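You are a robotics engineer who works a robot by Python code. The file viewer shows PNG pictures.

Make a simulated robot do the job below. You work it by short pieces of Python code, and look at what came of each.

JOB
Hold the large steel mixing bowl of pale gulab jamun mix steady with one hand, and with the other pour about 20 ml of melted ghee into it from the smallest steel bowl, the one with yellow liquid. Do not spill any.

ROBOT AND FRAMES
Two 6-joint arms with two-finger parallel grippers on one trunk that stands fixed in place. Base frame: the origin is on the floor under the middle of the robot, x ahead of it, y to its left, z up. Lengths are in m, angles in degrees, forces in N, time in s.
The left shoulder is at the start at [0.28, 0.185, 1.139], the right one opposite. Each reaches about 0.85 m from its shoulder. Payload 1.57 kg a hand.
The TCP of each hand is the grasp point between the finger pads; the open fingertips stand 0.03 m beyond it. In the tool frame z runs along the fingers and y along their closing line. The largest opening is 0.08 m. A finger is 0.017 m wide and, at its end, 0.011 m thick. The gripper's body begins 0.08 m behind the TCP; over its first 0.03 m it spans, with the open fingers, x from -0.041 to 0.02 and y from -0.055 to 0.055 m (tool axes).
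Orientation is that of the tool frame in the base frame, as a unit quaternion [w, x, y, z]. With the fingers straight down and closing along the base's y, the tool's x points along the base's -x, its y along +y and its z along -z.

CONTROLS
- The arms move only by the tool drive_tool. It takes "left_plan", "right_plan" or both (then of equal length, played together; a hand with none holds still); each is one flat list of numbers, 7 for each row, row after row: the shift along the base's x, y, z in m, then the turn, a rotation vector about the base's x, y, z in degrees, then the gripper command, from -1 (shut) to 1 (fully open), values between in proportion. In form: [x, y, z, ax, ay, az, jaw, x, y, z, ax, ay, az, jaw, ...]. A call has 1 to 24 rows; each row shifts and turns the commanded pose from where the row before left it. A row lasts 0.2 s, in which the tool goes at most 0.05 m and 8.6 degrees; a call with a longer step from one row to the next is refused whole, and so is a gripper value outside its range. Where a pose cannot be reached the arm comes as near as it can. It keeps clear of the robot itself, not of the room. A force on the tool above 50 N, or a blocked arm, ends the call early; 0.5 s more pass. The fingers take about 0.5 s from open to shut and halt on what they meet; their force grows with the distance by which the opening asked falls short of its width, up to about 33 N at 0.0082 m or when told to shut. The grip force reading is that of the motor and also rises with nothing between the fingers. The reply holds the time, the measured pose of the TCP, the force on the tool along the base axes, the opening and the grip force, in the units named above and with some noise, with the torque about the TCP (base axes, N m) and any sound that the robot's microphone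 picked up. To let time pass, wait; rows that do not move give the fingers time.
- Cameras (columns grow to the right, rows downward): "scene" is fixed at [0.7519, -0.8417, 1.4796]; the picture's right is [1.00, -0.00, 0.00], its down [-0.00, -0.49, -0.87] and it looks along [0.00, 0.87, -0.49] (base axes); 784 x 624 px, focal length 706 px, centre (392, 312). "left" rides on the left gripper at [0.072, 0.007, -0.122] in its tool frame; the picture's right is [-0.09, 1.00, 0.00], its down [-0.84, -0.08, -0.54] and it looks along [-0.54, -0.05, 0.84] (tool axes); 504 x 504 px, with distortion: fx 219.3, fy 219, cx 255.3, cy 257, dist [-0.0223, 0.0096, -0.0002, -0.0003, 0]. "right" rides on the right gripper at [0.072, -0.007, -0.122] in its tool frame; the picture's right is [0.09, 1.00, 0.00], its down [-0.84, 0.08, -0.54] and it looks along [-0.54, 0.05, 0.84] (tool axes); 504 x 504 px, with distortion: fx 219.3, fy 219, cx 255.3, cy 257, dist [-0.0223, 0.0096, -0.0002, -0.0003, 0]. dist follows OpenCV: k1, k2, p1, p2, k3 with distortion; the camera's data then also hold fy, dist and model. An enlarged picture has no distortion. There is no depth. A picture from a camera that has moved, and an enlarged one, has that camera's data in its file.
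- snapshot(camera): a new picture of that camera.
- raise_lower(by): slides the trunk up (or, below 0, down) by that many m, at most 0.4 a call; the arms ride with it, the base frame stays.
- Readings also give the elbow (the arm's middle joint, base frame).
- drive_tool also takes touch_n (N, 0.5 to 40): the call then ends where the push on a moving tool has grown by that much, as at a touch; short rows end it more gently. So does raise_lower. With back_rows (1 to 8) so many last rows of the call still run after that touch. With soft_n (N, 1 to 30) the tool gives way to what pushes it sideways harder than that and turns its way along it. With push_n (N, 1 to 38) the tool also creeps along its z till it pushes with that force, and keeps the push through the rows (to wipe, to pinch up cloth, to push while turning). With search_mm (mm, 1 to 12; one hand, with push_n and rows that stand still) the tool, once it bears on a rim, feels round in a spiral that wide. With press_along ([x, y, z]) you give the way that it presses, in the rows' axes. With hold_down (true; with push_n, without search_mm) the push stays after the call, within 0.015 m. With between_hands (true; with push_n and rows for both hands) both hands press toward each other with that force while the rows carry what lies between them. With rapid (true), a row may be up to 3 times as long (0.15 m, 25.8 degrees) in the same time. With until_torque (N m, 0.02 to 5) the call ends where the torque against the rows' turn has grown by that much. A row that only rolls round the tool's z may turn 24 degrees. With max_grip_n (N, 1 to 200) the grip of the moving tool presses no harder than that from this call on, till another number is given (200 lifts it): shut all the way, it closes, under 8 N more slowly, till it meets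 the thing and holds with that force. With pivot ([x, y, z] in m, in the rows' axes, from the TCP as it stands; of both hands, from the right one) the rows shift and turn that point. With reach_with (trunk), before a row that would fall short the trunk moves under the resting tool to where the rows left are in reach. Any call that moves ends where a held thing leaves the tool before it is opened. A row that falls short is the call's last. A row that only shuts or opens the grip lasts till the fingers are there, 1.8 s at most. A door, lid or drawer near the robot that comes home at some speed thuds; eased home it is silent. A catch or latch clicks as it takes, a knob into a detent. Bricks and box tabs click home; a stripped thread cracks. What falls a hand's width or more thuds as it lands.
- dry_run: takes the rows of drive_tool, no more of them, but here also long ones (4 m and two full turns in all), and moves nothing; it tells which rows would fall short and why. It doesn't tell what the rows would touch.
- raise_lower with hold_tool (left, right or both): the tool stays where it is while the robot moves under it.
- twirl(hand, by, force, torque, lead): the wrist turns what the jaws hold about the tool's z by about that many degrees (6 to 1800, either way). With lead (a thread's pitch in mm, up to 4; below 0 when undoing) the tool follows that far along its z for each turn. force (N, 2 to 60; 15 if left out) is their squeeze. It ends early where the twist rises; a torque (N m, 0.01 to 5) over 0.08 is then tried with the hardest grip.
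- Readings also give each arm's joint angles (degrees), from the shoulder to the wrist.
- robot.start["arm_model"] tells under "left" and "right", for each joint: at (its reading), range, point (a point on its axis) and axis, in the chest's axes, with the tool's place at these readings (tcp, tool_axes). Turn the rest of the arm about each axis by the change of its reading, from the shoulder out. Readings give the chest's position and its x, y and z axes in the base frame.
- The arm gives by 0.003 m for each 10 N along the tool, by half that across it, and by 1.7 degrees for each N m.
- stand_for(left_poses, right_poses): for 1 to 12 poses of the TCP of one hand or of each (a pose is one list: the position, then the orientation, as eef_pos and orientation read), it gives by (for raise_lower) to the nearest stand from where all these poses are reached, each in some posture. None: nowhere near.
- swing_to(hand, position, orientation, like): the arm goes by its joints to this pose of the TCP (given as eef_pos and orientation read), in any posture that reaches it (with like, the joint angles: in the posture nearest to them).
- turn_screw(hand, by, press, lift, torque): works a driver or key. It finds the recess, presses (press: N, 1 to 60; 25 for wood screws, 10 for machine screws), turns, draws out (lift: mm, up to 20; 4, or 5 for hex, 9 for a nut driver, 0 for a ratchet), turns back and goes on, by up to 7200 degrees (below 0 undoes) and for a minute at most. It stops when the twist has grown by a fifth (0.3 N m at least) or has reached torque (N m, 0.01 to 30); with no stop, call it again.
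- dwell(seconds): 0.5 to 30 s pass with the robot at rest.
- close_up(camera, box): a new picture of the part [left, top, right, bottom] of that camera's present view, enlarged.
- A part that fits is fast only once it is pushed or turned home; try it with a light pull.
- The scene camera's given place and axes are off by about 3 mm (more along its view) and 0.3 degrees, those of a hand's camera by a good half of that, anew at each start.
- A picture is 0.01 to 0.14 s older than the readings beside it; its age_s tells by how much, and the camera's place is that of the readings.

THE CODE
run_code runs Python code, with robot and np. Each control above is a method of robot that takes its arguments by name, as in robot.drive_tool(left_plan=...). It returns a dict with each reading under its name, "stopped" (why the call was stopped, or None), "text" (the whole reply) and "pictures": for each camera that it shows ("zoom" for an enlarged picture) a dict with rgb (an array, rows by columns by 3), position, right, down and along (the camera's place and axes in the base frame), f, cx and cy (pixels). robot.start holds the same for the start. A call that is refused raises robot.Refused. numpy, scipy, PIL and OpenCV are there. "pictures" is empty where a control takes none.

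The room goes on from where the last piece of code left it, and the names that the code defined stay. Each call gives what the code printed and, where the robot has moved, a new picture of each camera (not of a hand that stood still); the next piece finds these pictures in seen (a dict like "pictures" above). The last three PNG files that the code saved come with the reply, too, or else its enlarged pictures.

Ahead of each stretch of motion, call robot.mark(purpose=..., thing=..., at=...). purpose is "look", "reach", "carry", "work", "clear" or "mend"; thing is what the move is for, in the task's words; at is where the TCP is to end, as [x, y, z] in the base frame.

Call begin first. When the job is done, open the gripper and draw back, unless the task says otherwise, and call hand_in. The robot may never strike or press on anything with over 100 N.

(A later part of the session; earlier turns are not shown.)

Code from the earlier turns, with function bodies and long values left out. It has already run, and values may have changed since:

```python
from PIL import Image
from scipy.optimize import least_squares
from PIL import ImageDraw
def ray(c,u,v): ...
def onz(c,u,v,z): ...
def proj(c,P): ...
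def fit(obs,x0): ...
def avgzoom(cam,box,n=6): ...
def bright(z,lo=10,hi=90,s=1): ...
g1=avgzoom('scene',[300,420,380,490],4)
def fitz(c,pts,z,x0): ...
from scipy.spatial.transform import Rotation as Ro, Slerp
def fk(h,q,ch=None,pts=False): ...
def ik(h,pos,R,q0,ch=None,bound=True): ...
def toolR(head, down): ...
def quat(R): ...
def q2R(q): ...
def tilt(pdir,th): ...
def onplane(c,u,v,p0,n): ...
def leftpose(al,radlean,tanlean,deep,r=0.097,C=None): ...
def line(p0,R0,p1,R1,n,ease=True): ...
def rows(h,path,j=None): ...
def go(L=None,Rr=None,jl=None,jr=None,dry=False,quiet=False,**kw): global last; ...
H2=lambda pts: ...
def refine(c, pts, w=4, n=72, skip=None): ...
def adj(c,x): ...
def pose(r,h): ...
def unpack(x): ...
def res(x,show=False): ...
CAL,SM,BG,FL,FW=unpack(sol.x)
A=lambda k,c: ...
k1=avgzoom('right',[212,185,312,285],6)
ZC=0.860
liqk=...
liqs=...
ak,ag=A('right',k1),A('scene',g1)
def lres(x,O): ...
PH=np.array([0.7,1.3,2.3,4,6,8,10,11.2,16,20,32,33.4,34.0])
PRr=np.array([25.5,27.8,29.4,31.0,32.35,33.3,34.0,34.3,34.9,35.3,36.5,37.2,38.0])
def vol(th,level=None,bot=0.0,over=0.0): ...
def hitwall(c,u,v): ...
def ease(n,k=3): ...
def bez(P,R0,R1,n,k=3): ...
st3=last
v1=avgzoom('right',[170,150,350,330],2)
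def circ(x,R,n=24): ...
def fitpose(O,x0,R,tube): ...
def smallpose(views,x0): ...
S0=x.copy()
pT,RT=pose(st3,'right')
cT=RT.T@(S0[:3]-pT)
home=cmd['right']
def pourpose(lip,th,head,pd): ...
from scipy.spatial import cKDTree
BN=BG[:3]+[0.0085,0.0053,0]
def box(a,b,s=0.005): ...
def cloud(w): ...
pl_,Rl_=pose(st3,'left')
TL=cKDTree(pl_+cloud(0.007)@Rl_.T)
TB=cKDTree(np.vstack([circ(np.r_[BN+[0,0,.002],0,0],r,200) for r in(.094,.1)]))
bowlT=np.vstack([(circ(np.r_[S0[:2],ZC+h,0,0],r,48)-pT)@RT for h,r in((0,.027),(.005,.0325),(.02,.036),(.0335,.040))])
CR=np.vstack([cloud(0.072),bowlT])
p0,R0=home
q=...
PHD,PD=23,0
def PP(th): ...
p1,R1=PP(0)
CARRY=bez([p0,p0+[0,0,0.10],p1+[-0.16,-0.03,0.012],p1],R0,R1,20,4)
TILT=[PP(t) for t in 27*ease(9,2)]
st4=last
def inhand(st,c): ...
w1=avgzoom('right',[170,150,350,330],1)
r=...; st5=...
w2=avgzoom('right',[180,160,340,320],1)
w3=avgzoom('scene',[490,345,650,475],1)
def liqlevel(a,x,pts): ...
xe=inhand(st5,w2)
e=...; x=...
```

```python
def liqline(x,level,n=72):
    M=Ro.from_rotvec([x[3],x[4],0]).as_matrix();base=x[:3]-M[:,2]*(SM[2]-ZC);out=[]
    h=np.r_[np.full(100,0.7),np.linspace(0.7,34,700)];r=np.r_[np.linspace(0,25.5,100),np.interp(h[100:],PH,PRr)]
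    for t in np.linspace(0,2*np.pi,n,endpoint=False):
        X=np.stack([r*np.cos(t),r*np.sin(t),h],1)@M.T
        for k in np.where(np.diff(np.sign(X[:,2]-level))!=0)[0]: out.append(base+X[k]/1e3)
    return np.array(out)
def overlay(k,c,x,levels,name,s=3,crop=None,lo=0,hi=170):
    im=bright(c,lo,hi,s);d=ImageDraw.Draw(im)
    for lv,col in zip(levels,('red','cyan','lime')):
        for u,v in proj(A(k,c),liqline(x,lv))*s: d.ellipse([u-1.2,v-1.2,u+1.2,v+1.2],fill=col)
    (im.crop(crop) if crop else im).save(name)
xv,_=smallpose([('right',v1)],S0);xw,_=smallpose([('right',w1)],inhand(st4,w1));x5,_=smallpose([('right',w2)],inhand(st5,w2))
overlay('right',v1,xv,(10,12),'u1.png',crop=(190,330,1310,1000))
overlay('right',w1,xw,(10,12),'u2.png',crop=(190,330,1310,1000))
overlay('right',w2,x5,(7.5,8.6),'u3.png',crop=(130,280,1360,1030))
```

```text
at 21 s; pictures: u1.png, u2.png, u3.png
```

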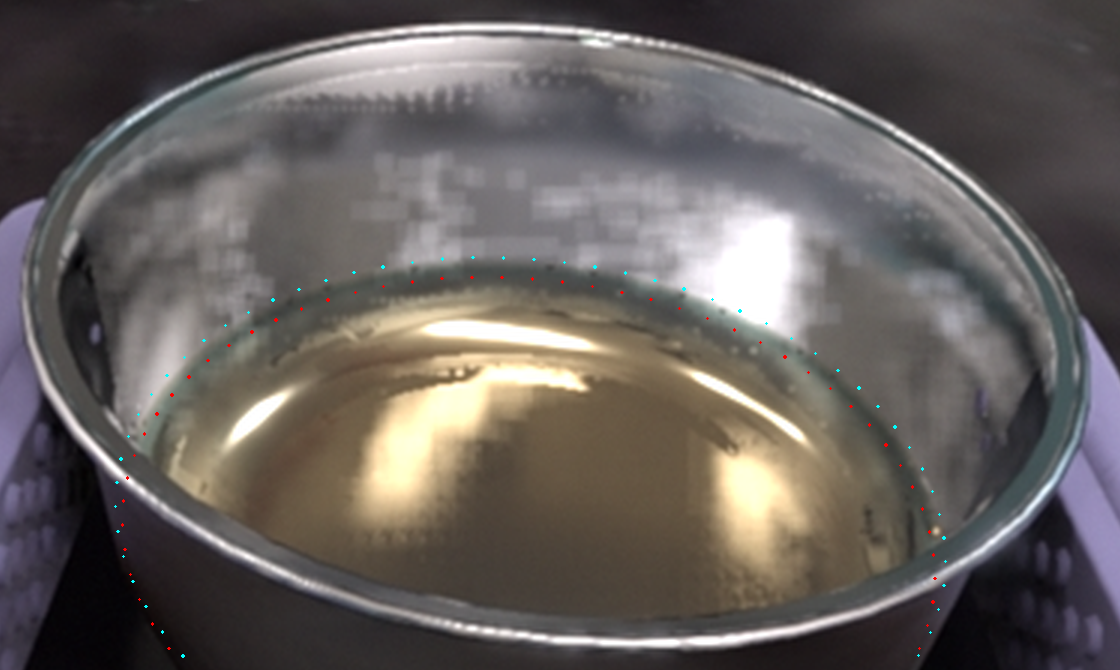

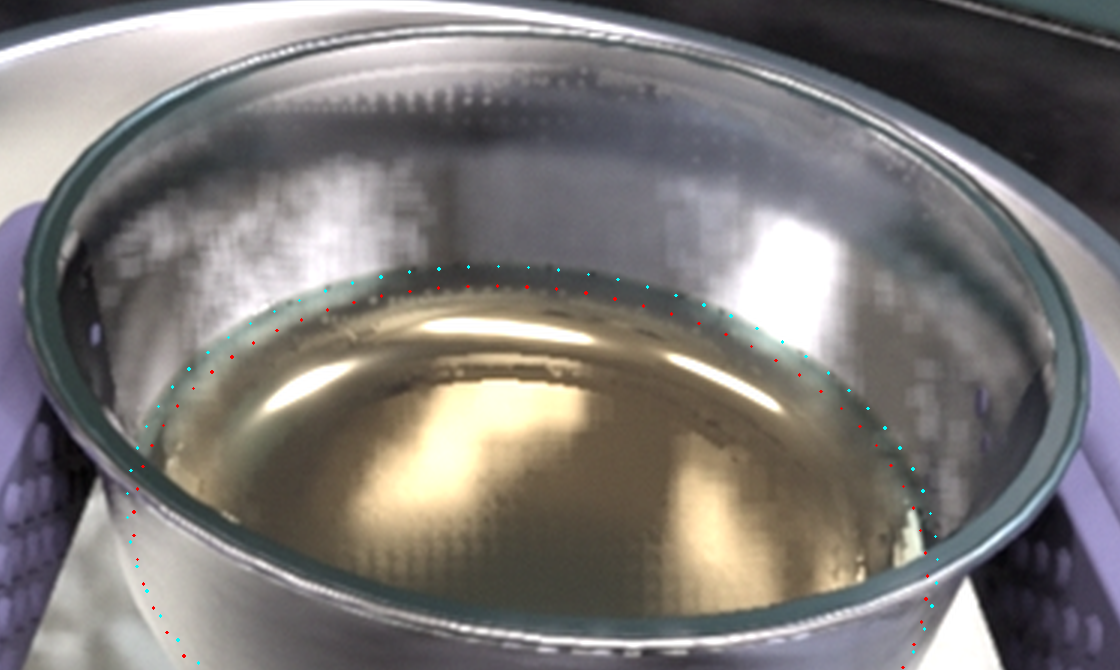

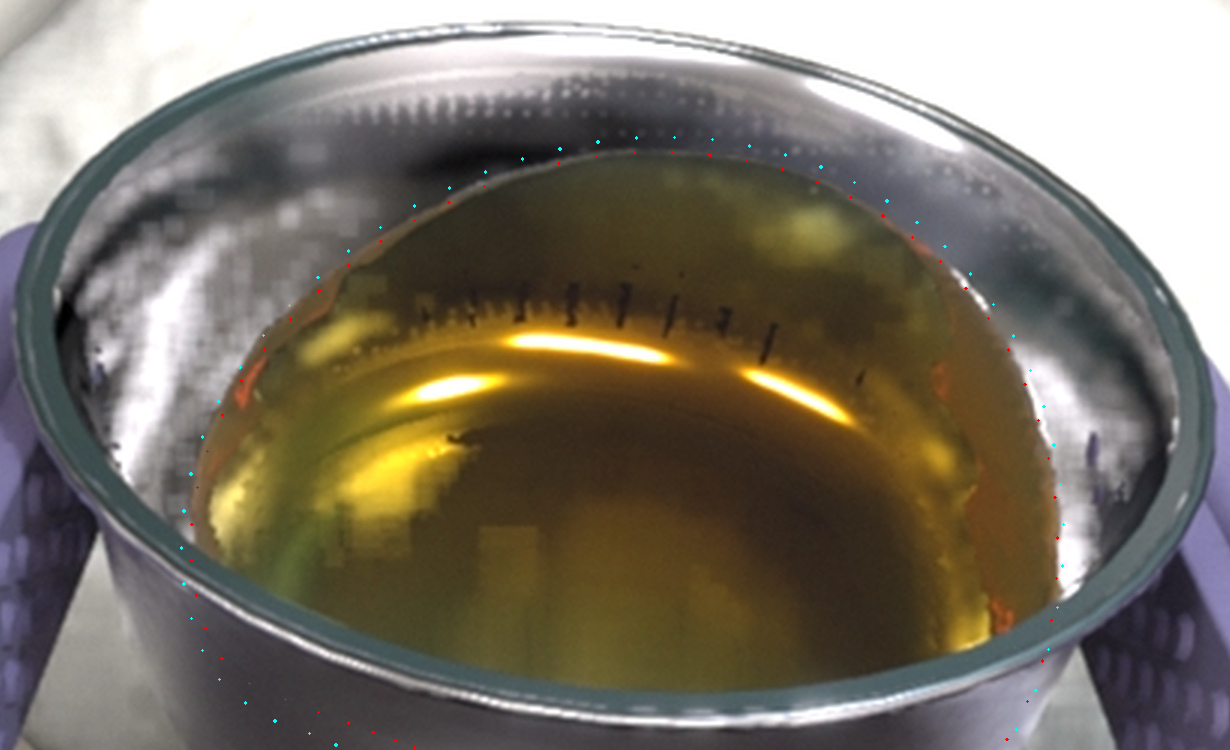

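```python
ths=np.r_[29,32,34.5,36,37.2,38.4,39.6,40.8,42,43.2,44.4,45.6,46.8,48,49.2,50.3,51]
r=go(Rr=[PP(t) for t in ths]);st6=last
y1=robot.close_up(camera='scene',box=[510,350,670,480])['pictures']['zoom']
r=robot.dwell(seconds=2.5);st6=r
y2=avgzoom('right',[180,160,340,320],1);y3=avgzoom('scene',[510,350,670,480],1)
bright(y1,0,255,1.3).save('u1.png');bright(y2,0,230,2).save('u2.png');bright(y3,0,255,1.3).save('u3.png')
print(r['text'])
```

```text
time: 25.0
left_eef_pos: [0.9856, -0.0381, 0.9282]
left_orientation: [0.366, -0.151, 0.915, -0.083]
left_ft_force: [-0.4, -1.3, 1.1]
left_moment: [-0.13, -0.01, 0.04]
left_gripper_width: 0.0073
left_gripper_force: 9.9
left_joint angles: [-21.2, 71.2, 0.0, 50.2, -38.4, 20.0, 71.8]
left_elbow: [0.5797, 0.0671, 1.2151]
right_eef_pos: [0.9654, -0.1626, 0.9752]
right_orientation: [-0.18, 0.949, 0.082, 0.246]
right_ft_force: [-0.7, -0.3, -1.3]
right_moment: [-0.01, 0.02, -0.02]
right_gripper_width: 0.0713
right_gripper_force: 16.2
right_joint angles: [6.2, 64.1, 0.0, 51.3, 36.9, 45.3, 141.9]
right_elbow: [0.5897, -0.2192, 1.252]
right joints allow a turn about the tool's z of: [30.0, -310.0]
trunk travel left (down, up): [-0.734, 0.256]
chest position: [0.2812, 0.0003, 1.1391]
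chest axes: [[1.0, 0.0, -0.0001], [0.0, 1.0, 0.0], [0.0001, 0.0, 1.0]]
time: 28.4
left_eef_pos: [0.9856, -0.0381, 0.9282]
left_orientation: [0.366, -0.151, 0.915, -0.083]
left_ft_force: [-0.1, -0.2, 0.1]
left_mean force: [0.15, -0.39, 0.98]
left_moment: [-0.1, 0.0, -0.02]
left_gripper_width: 0.0073
left_gripper_force: 9.5
left_joint angles: [-21.2, 71.2, 0.0, 50.2, -38.4, 20.0, 71.8]
left_elbow: [0.581, 0.07, 1.2122]
right_eef_pos: [0.9655, -0.1627, 0.9752]
right_orientation: [-0.18, 0.949, 0.082, 0.246]
right_ft_force: [-0.3, 0.7, -0.4]
right_mean force: [0.03, -0.07, -0.54]
right_moment: [0.02, -0.01, -0.02]
right_gripper_width: 0.0712
right_gripper_force: 15.7
right_joint angles: [6.2, 64.1, 0.0, 51.3, 36.9, 45.3, 141.9]
right_elbow: [0.5897, -0.2192, 1.252]
trunk travel left (down, up): [-0.734, 0.256]
chest position: [0.2812, 0.0003, 1.1391]
chest axes: [[1.0, 0.0, -0.0001], [0.0, 1.0, 0.0], [0.0001, 0.0, 1.0]]
at 30 s; pictures: scene, right, u1.png, u2.png, u3.png
```

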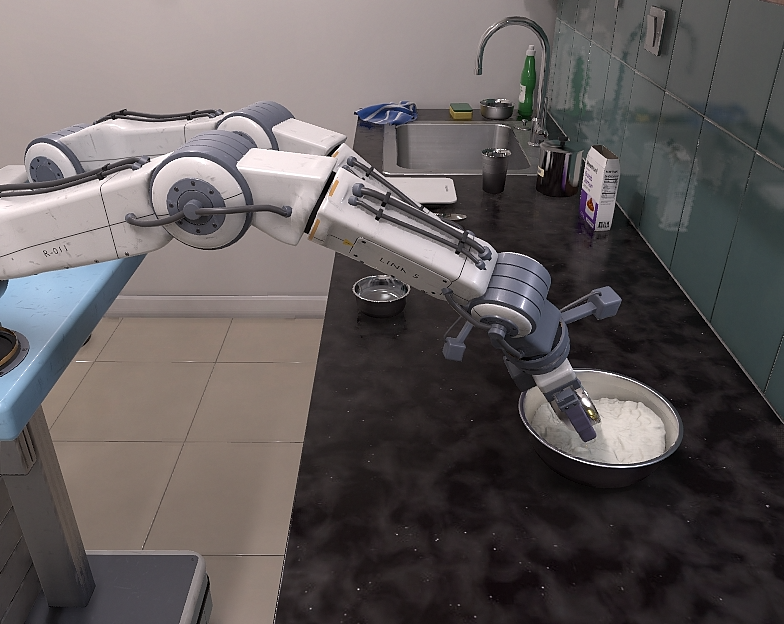

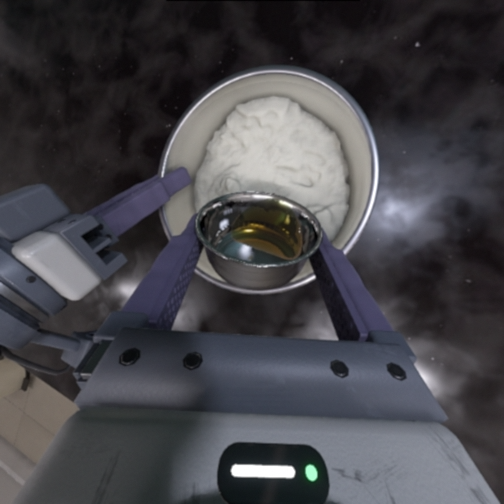

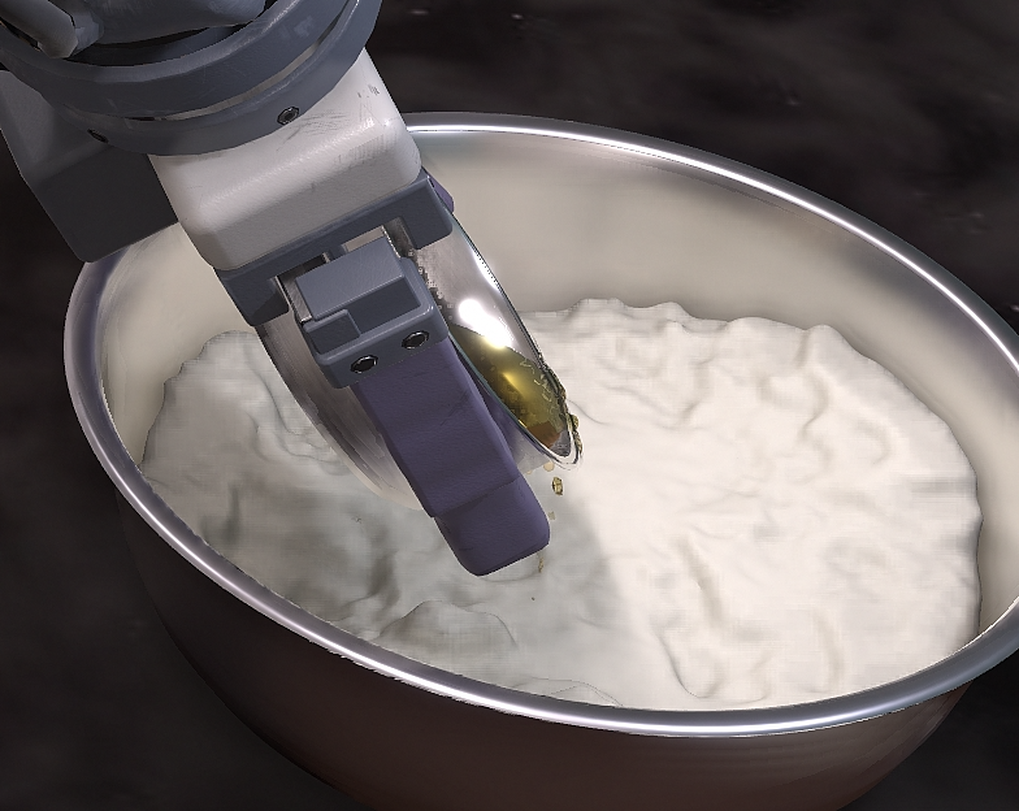

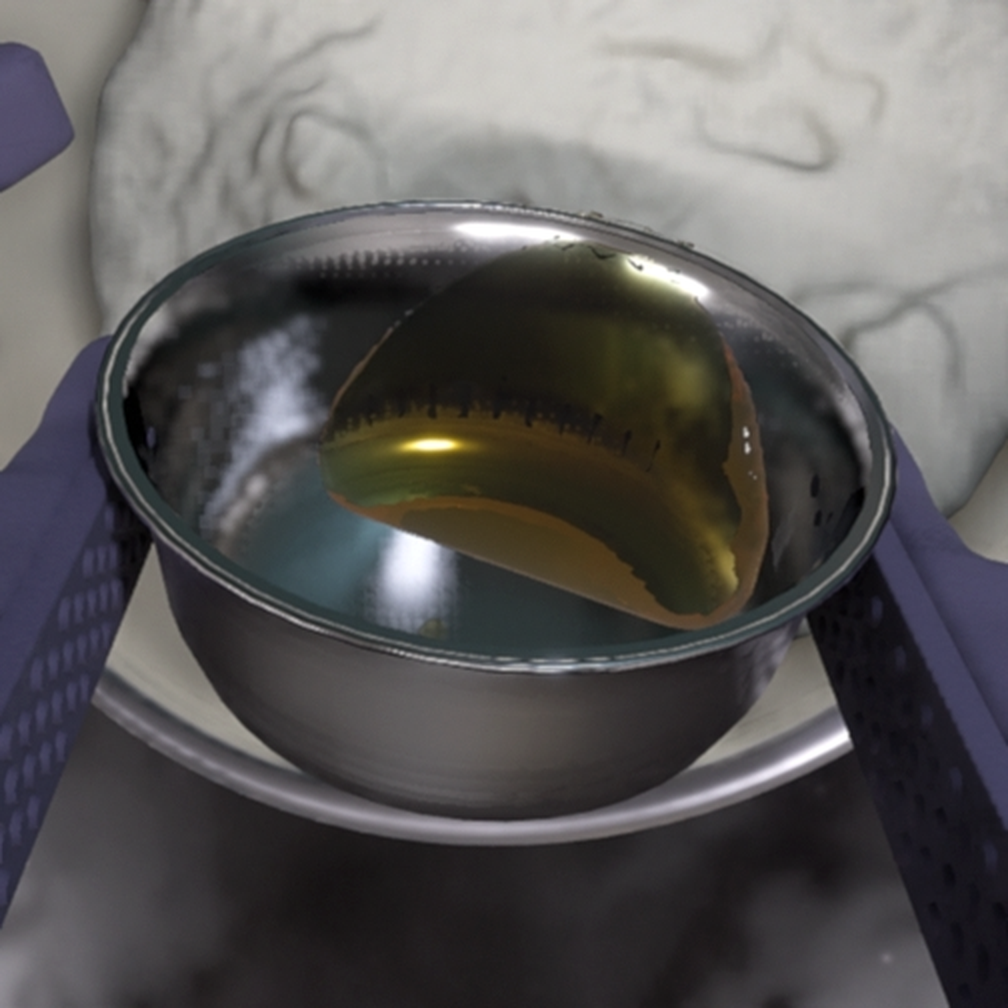

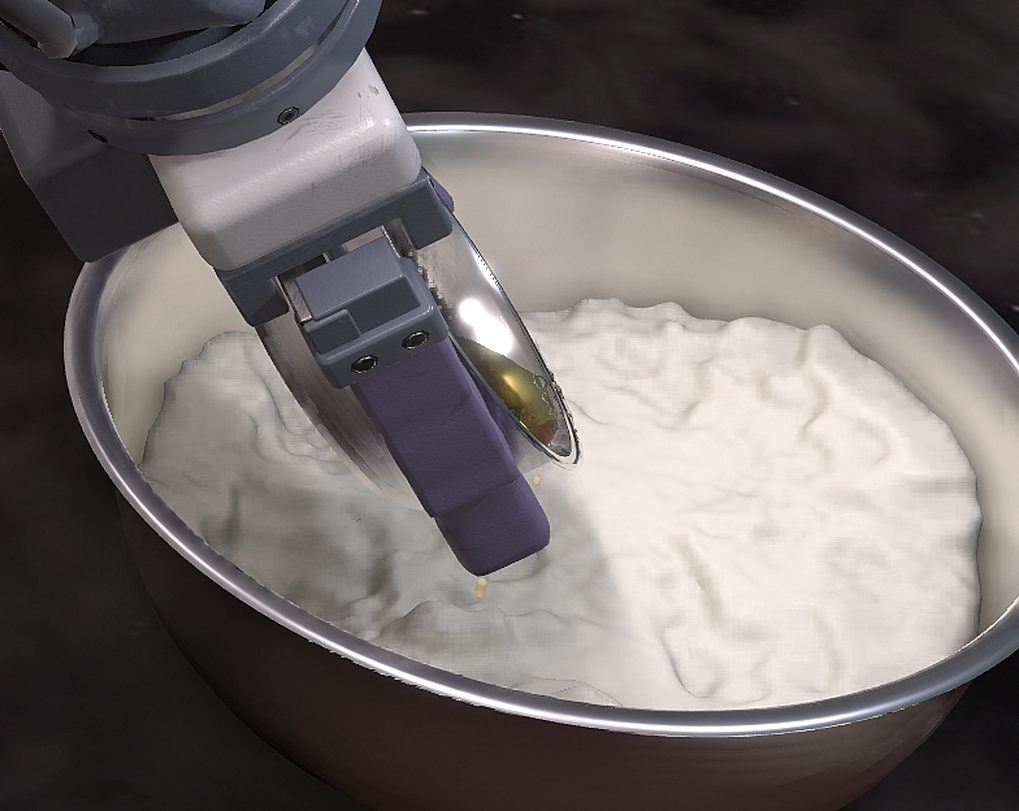

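```python
xe=inhand(st6,y2);x6,e=smallpose([('right',y2)],xe);print(x6[:3]-xe[:3],np.degrees(xe[3:]),np.degrees(x6[3:]),e)
wall=H2([(333,400),(365,358),(405,318),(470,273),(724,340),(750,400),(767,480),(764,550)])
floor=H2([(400,529),(450,547),(520,573),(600,602),(650,620)])
a=A('right',y2)
lv,th=liqlevel(a,x6,wall);print(np.round(lv,2),th)
M=Ro.from_rotvec([x6[3],x6[4],0]).as_matrix();base=x6[:3]-M[:,2]*(SM[2]-ZC)
for u,v in floor: print((onz(a,u,v,base[2]+np.median(lv)/1e3)-base)@M*1e3)
print('lip level',np.max(PH*np.cos(np.radians(th))-PRr*np.sin(np.radians(th))))
for b in (0,1,2): print(b,'left',round(vol(th,np.median(lv),b),1),'at lip',round(vol(th,None,b),1),'V0',round(vol(0,11.2,b),1),round(vol(27.56,7.75,b),1))
y4=avgzoom('right',[180,160,340,320],1);y5=avgzoom('left',[0,60,260,320],1)
overlay('right',y4,x6,(np.median(lv),),'u1.png',crop=(130,280,1360,1030));bright(y5,0,255,2).save('u2.png')
```

```text
[-0.0015  0.0007 -0.0025] [-0.1592 50.829 ] [-0.5961 52.4342] 0.06117952873708094
[-7.54 -7.93 -8.3  -8.8  -9.26 -9.17 -8.91 -8.93] 52.437629765068166
[11.1529 15.8089  0.2122]
[11.1536  8.7961  0.1094]
[11.0974 -0.8316 -0.106 ]
[ 11.0851 -11.4987  -0.2796]
[ 11.0863 -18.0008  -0.3741]
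lip level -9.126610695884775
0 left 11.8 at lip 11.3 V0 33.3 30.5
1 left 11.2 at lip 10.8 V0 31.1 28.6
2 left 10.6 at lip 10.2 V0 28.3 26.6
at 34 s; pictures: u1.png, u2.png
```

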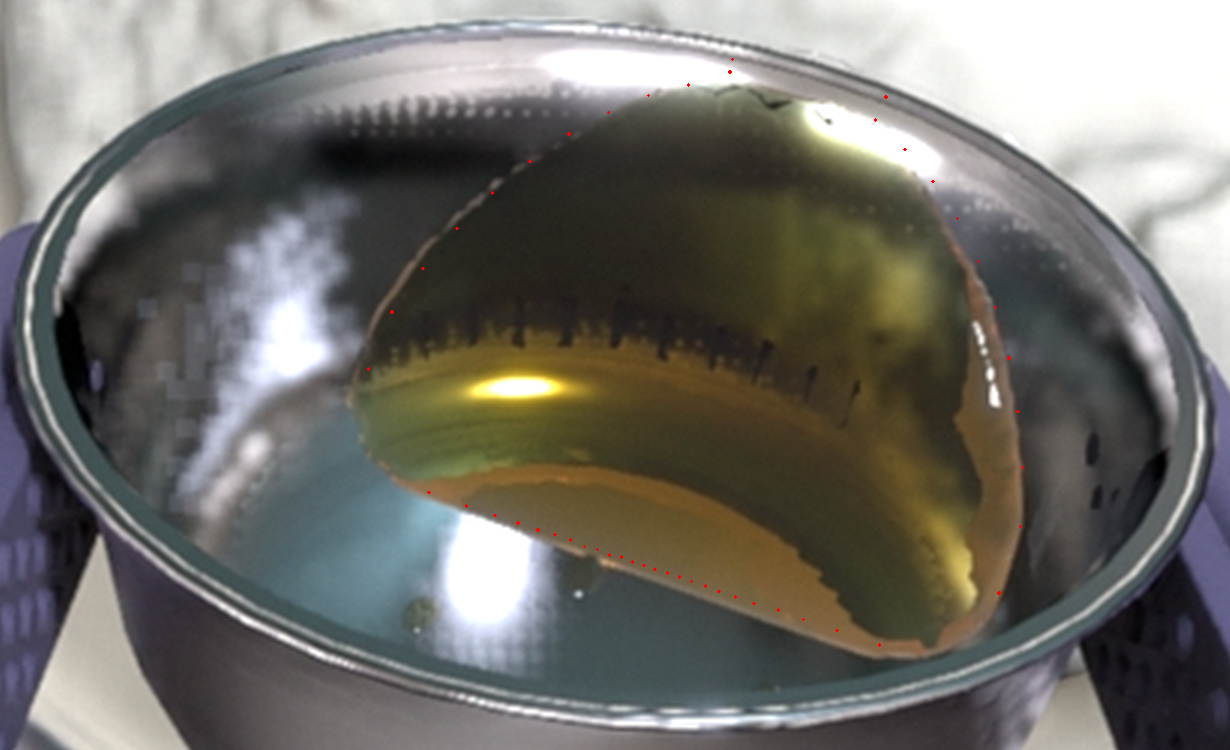

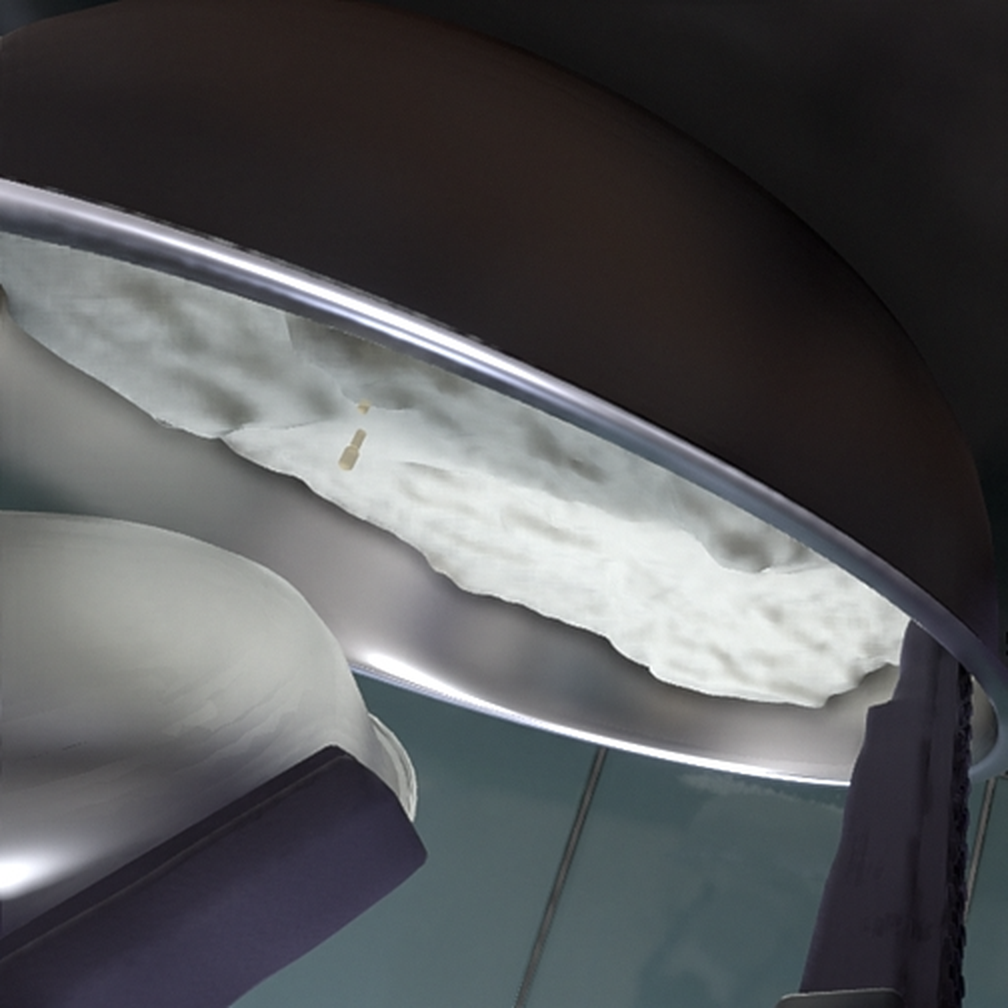

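```python
robot.mark(purpose='work',thing='end the pour: turn the ghee bowl upright over the mixing bowl',at=[float(x) for x in PP(0)[0]])
r=go(Rr=[PP(t) for t in 51*(1-ease(12,2))],quiet=True);print(r['stopped'])
r=robot.dwell(seconds=2);st7=r;print(r['text'])
n1=avgzoom('right',[170,150,350,330],1);n2=avgzoom('scene',[510,340,670,470],1);n3=avgzoom('left',[0,60,260,320],1)
x7,e=smallpose([('right',n1)],inhand(st7,n1));print(np.degrees(x7[3:]),e)
overlay('right',n1,x7,(4,6),'u1.png',crop=(190,330,1310,1000));bright(n2,0,255,1.3).save('u2.png');bright(n3,0,255,1.5).save('u3.png')
print([(l,round(vol(0,l),1)) for l in (4,4.5,5,5.5,6,11,11.5,12)])
```

```text
None
time: 39.7
left_eef_pos: [0.9856, -0.0381, 0.9282]
left_orientation: [0.366, -0.151, 0.915, -0.083]
left_ft_force: [0.4, -0.3, 0.6]
left_mean force: [0.08, -0.21, 1.08]
left_moment: [-0.1, -0.01, 0.0]
left_gripper_width: 0.0073
left_gripper_force: 10.0
left_joint angles: [-21.2, 71.2, 0.0, 50.2, -38.4, 20.0, 71.8]
left_elbow: [0.5828, 0.0683, 1.211]
right_eef_pos: [0.9564, -0.1632, 0.9669]
right_orientation: [-0.128, 0.75, 0.15, 0.632]
right_ft_force: [-0.7, -0.3, -0.8]
right_mean force: [-0.09, -0.12, -0.34]
right_moment: [-0.01, -0.01, 0.02]
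right_gripper_width: 0.0712
right_gripper_force: 15.3
right_joint angles: [7.7, 64.5, 0.0, 88.5, 143.5, 57.5, 16.1]
right_elbow: [0.5905, -0.2284, 1.2477]
trunk travel left (down, up): [-0.734, 0.256]
chest position: [0.2812, 0.0003, 1.1391]
chest axes: [[1.0, 0.0, -0.0001], [0.0, 1.0, 0.0], [0.0001, 0.0, 1.0]]
[-0.005  -0.0707] 0.08802558939190518
[(4, np.float64(8.8)), (4.5, np.float64(10.3)), (5, np.float64(11.9)), (5.5, np.float64(13.5)), (6, np.float64(15.1)), (11, np.float64(32.7)), (11.5, np.float64(34.5)), (12, np.float64(36.4))]
at 41 s; pictures: scene, right, u1.png, u2.png, u3.png
```

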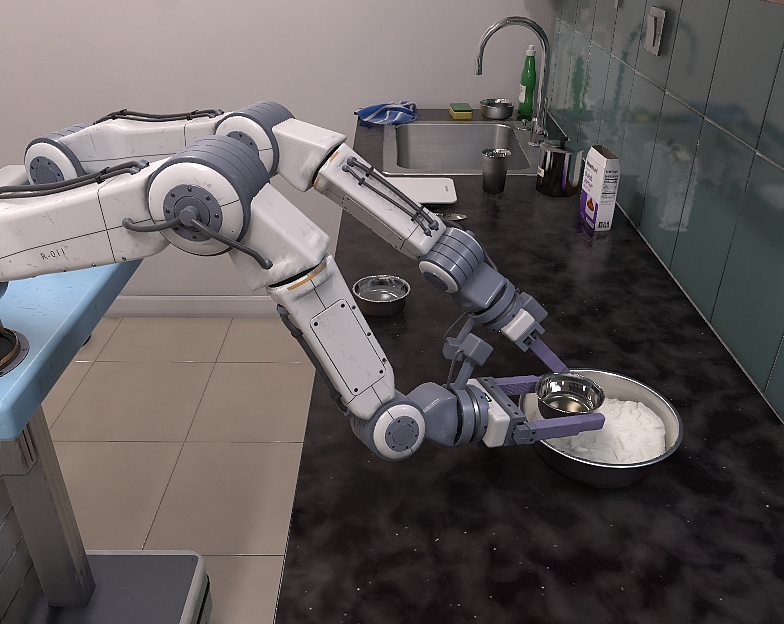

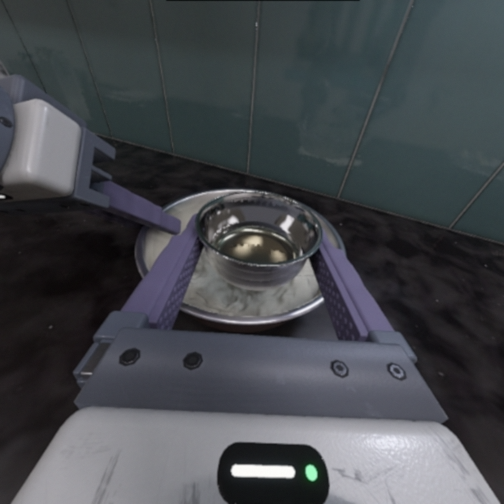

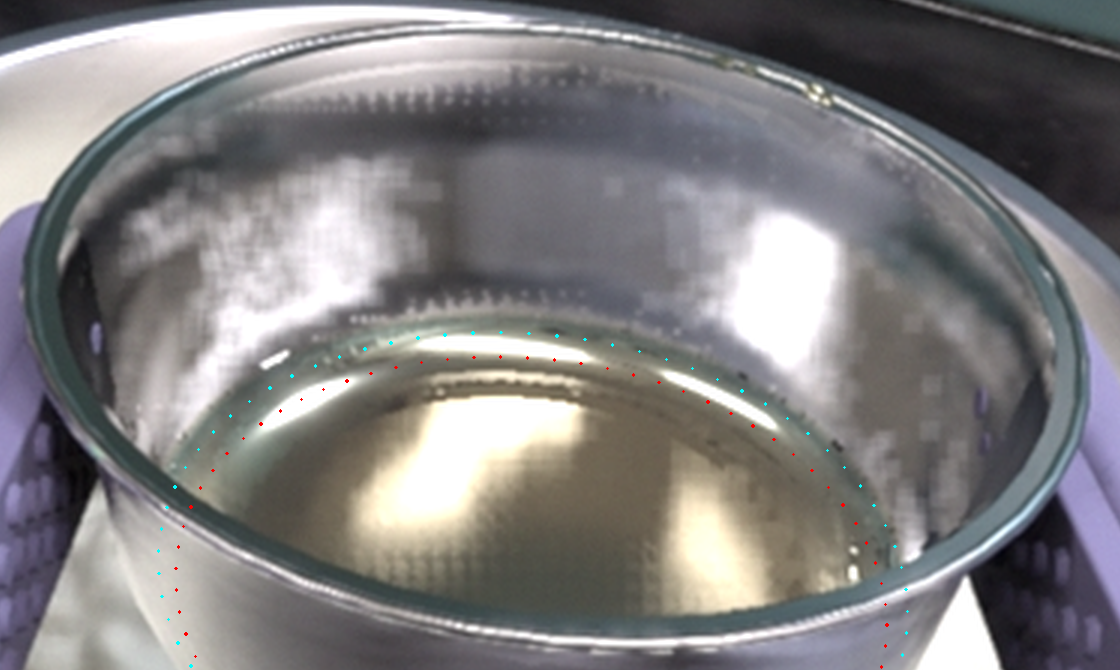

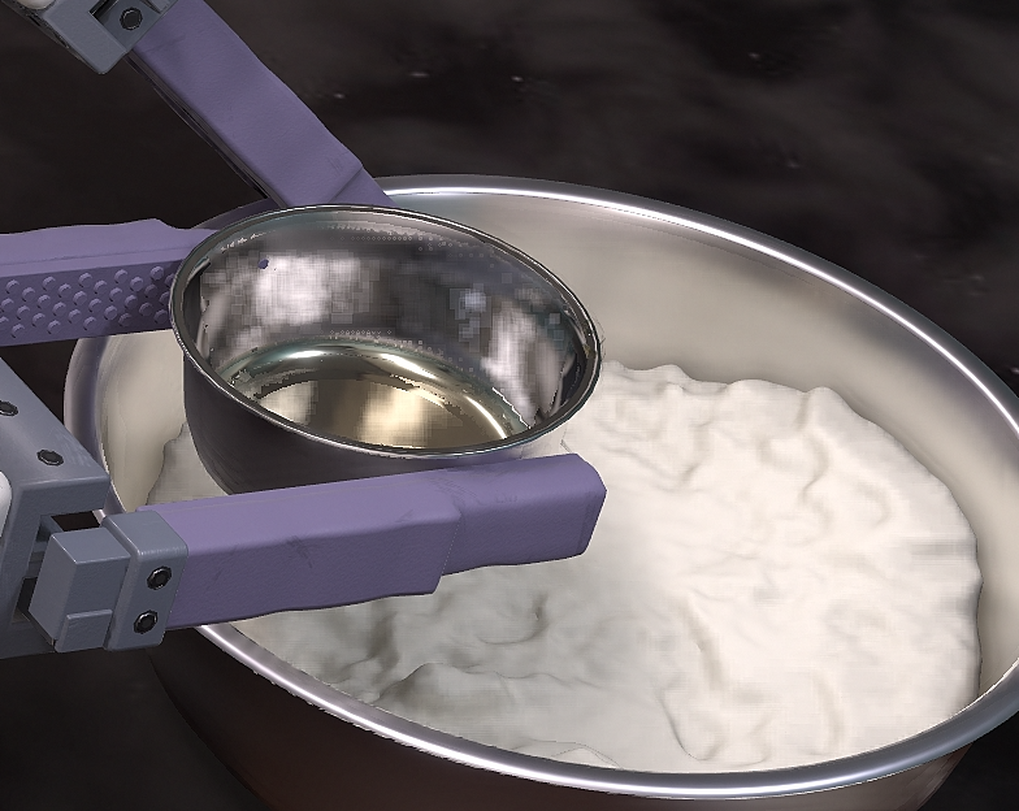

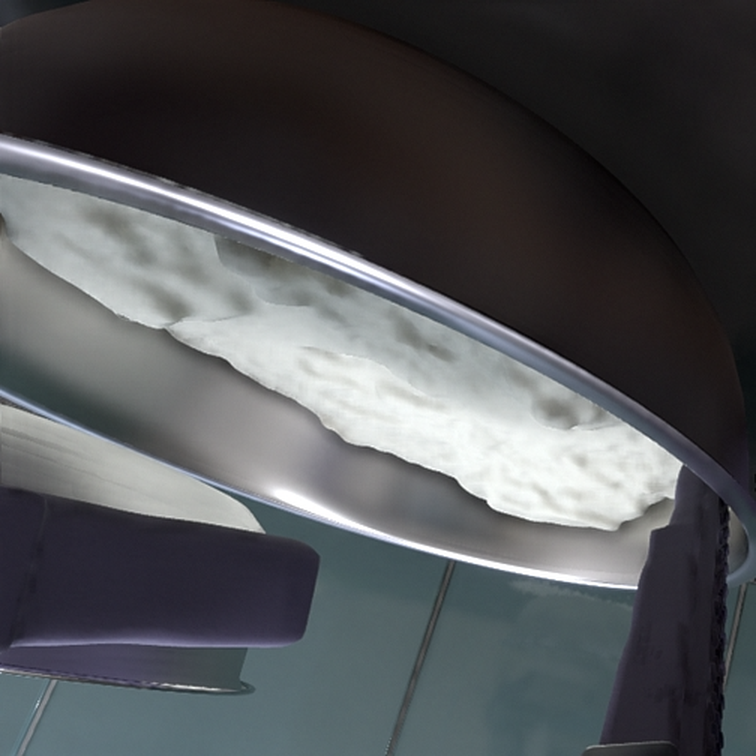

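```python
cv=lambda P:[((u+190)/3,(v+330)/3) for u,v in P]
la,_=liqlevel(A('right',n1),x7,cv([(275,358),(320,339),(743,376),(836,444),(185,443),(500,319)]))
lb,_=liqlevel(A('right',w1),xw,cv([(297,297),(411,268),(548,268),(700,305),(722,311),(500,265)]))
print(la,lb,vol(0,lb.mean())-vol(0,la.mean()))
n4=avgzoom('scene',[530,365,612,430],3);x8,e=smallpose([('scene',n4),('right',n1)],inhand(st7,n1));print(x8,e)
x8,e=smallpose([('scene',n4)],x8)
overlay('scene',n4,x8,(5,7),'u1.png',s=1.5,hi=200)
xg,e=smallpose([('scene',g1)],np.r_[SM[:3],0,0]);overlay('scene',g1,xg,(10,12),'u2.png',s=1.5,hi=200)
```

```text
[8.1351 8.0632 7.2355 6.936  7.4069 7.1854] [12.4653 12.4106 12.1491 11.8574 12.105  12.1691] 16.840844557519155
[ 0.9671 -0.1595  0.98   -0.0048  0.0094] 0.16860858971943354
at 41 s; pictures: u1.png, u2.png
```

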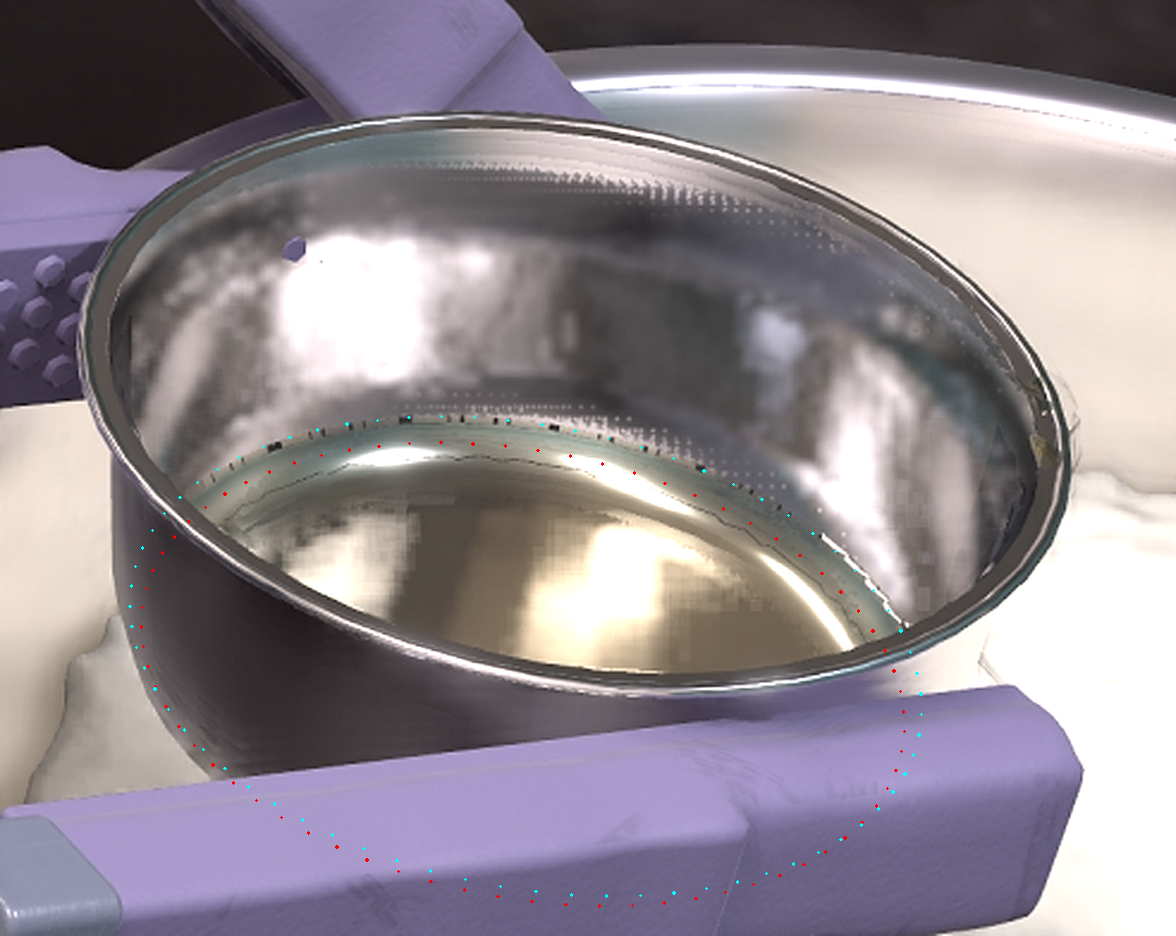

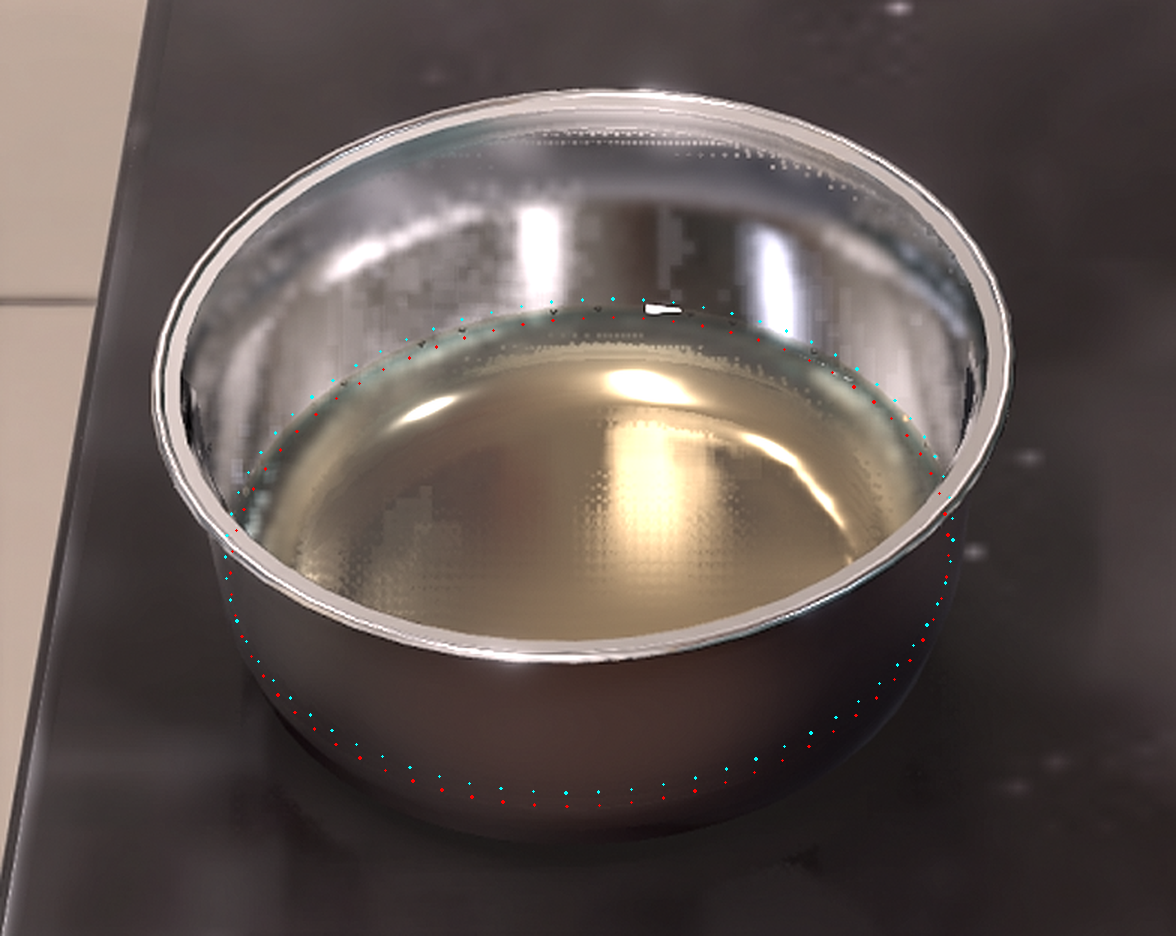

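```python
def posfit(k,c,x0):
    a=A(k,c);pts=refine(c,proj(a,circ(smallpose([(k,c)],x0)[0],SM[3]+0.0002)),4)
    M=Ro.from_rotvec([x0[3],x0[4],0]).as_matrix();tube=0.0007
    P=np.array(pts);D=a['along']+np.outer((P[:,0]-a['cx'])/a['f'],a['right'])+np.outer((P[:,1]-a['cy'])/a['f'],a['down']);D/=np.linalg.norm(D,axis=1)[:,None];D=D@M
    def f(x):
        o=(a['position']-x)@M;X=o+D*(-o[2]/D[:,2])[:,None];rr=np.linalg.norm(X[:,:2],axis=1);e=X[:,:2]/rr[:,None]
        fac=np.abs(D[:,2])/np.hypot(D[:,2],(D[:,:2]*e).sum(1));return ((rr-(SM[3]-tube))*fac-tube)*1e3
    s=least_squares(f,x0[:3],x_scale=1e-3,loss='soft_l1',f_scale=.2);return np.r_[s.x,x0[3:]]
def lfit(O):
    def f(p): return np.array([np.hypot(*(onz(a,u,v,x[2]-0.0333+p[0])[:2]-x[:2]))-p[1] for a,x,P in O for u,v in P])*1e3
    s=least_squares(f,[0.008,0.033],x_scale=1e-3);return np.round(s.x*1e3,2),np.round(s.fun,2)
xa=inhand(st7,n1);print(np.degrees(xa[3:]))
aft=[(u/1.5,v/1.5) for u,v in [(213,478),(232,466),(274,447),(323,432),(350,427),(405,420),(462,419),(496,420),(554,427),(611,439),(656,452),(700,467),(751,491),(779,508),(821,536),(852,566),(880,592),(900,618)]]
Oa=(A('scene',n4),posfit('scene',n4,xa),aft);Ob=(A('scene',g1),posfit('scene',g1,np.r_[SM[:3],0,0]),liqs);Ok=(ak,posfit('right',k1,np.r_[SM[:3],0,0]),liqk)
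print('after',lfit([Oa]));print('before',lfit([Ob]),lfit([Ok]))
for O in (Oa,Ob,Ok): print(np.round(liqlevel(*O)[0],2))
n5=avgzoom('right',[212,195,308,291],6);bright(n5,20,170,2.4).save('u1.png')
n6=avgzoom('right',[170,150,350,330],6)
ia=bright(n6,20,170,3).crop((300,500,1200,950));ib=bright(v1,20,170,3).crop((300,500,1200,950))
im=Image.new('RGB',(900,900));im.paste(ib,(0,0));im.paste(ia,(0,450));im.save('u2.png')
```

```text
[ 0.0749 -0.3023]
after (array([ 6.93, 33.36]), array([-0.89, -0.8 , -0.72, -0.57, -0.58, -0.38, -0.27, -0.08,  0.06,  0.17,  0.26,  0.5 ,  0.55,  0.45,  0.57,  0.3 ,  0.66,  0.77]))
before (array([10.78, 34.48]), array([-0.09,  0.01, -0.17, -0.05,  0.04, -0.  ,  0.25,  0.24, -0.23])) (array([11.28, 34.43]), array([-0.05, -0.08, -0.15, -0.17,  0.03,  0.02,  0.14,  0.05,  0.04,  0.01, -0.14, -0.04,  0.34]))
[6.7  6.8  6.84 6.94 6.94 7.04 7.09 7.18 7.25 7.32 7.37 7.51 7.59 7.54 7.65 7.53 7.89 8.13]
[10.96 11.04 10.89 10.96 11.04 11.   11.26 11.48 10.87]
[11.4  11.34 11.27 11.26 11.4  11.39 11.45 11.4  11.39 11.37 11.28 11.35 11.86]
at 41 s; pictures: u1.png, u2.png
```

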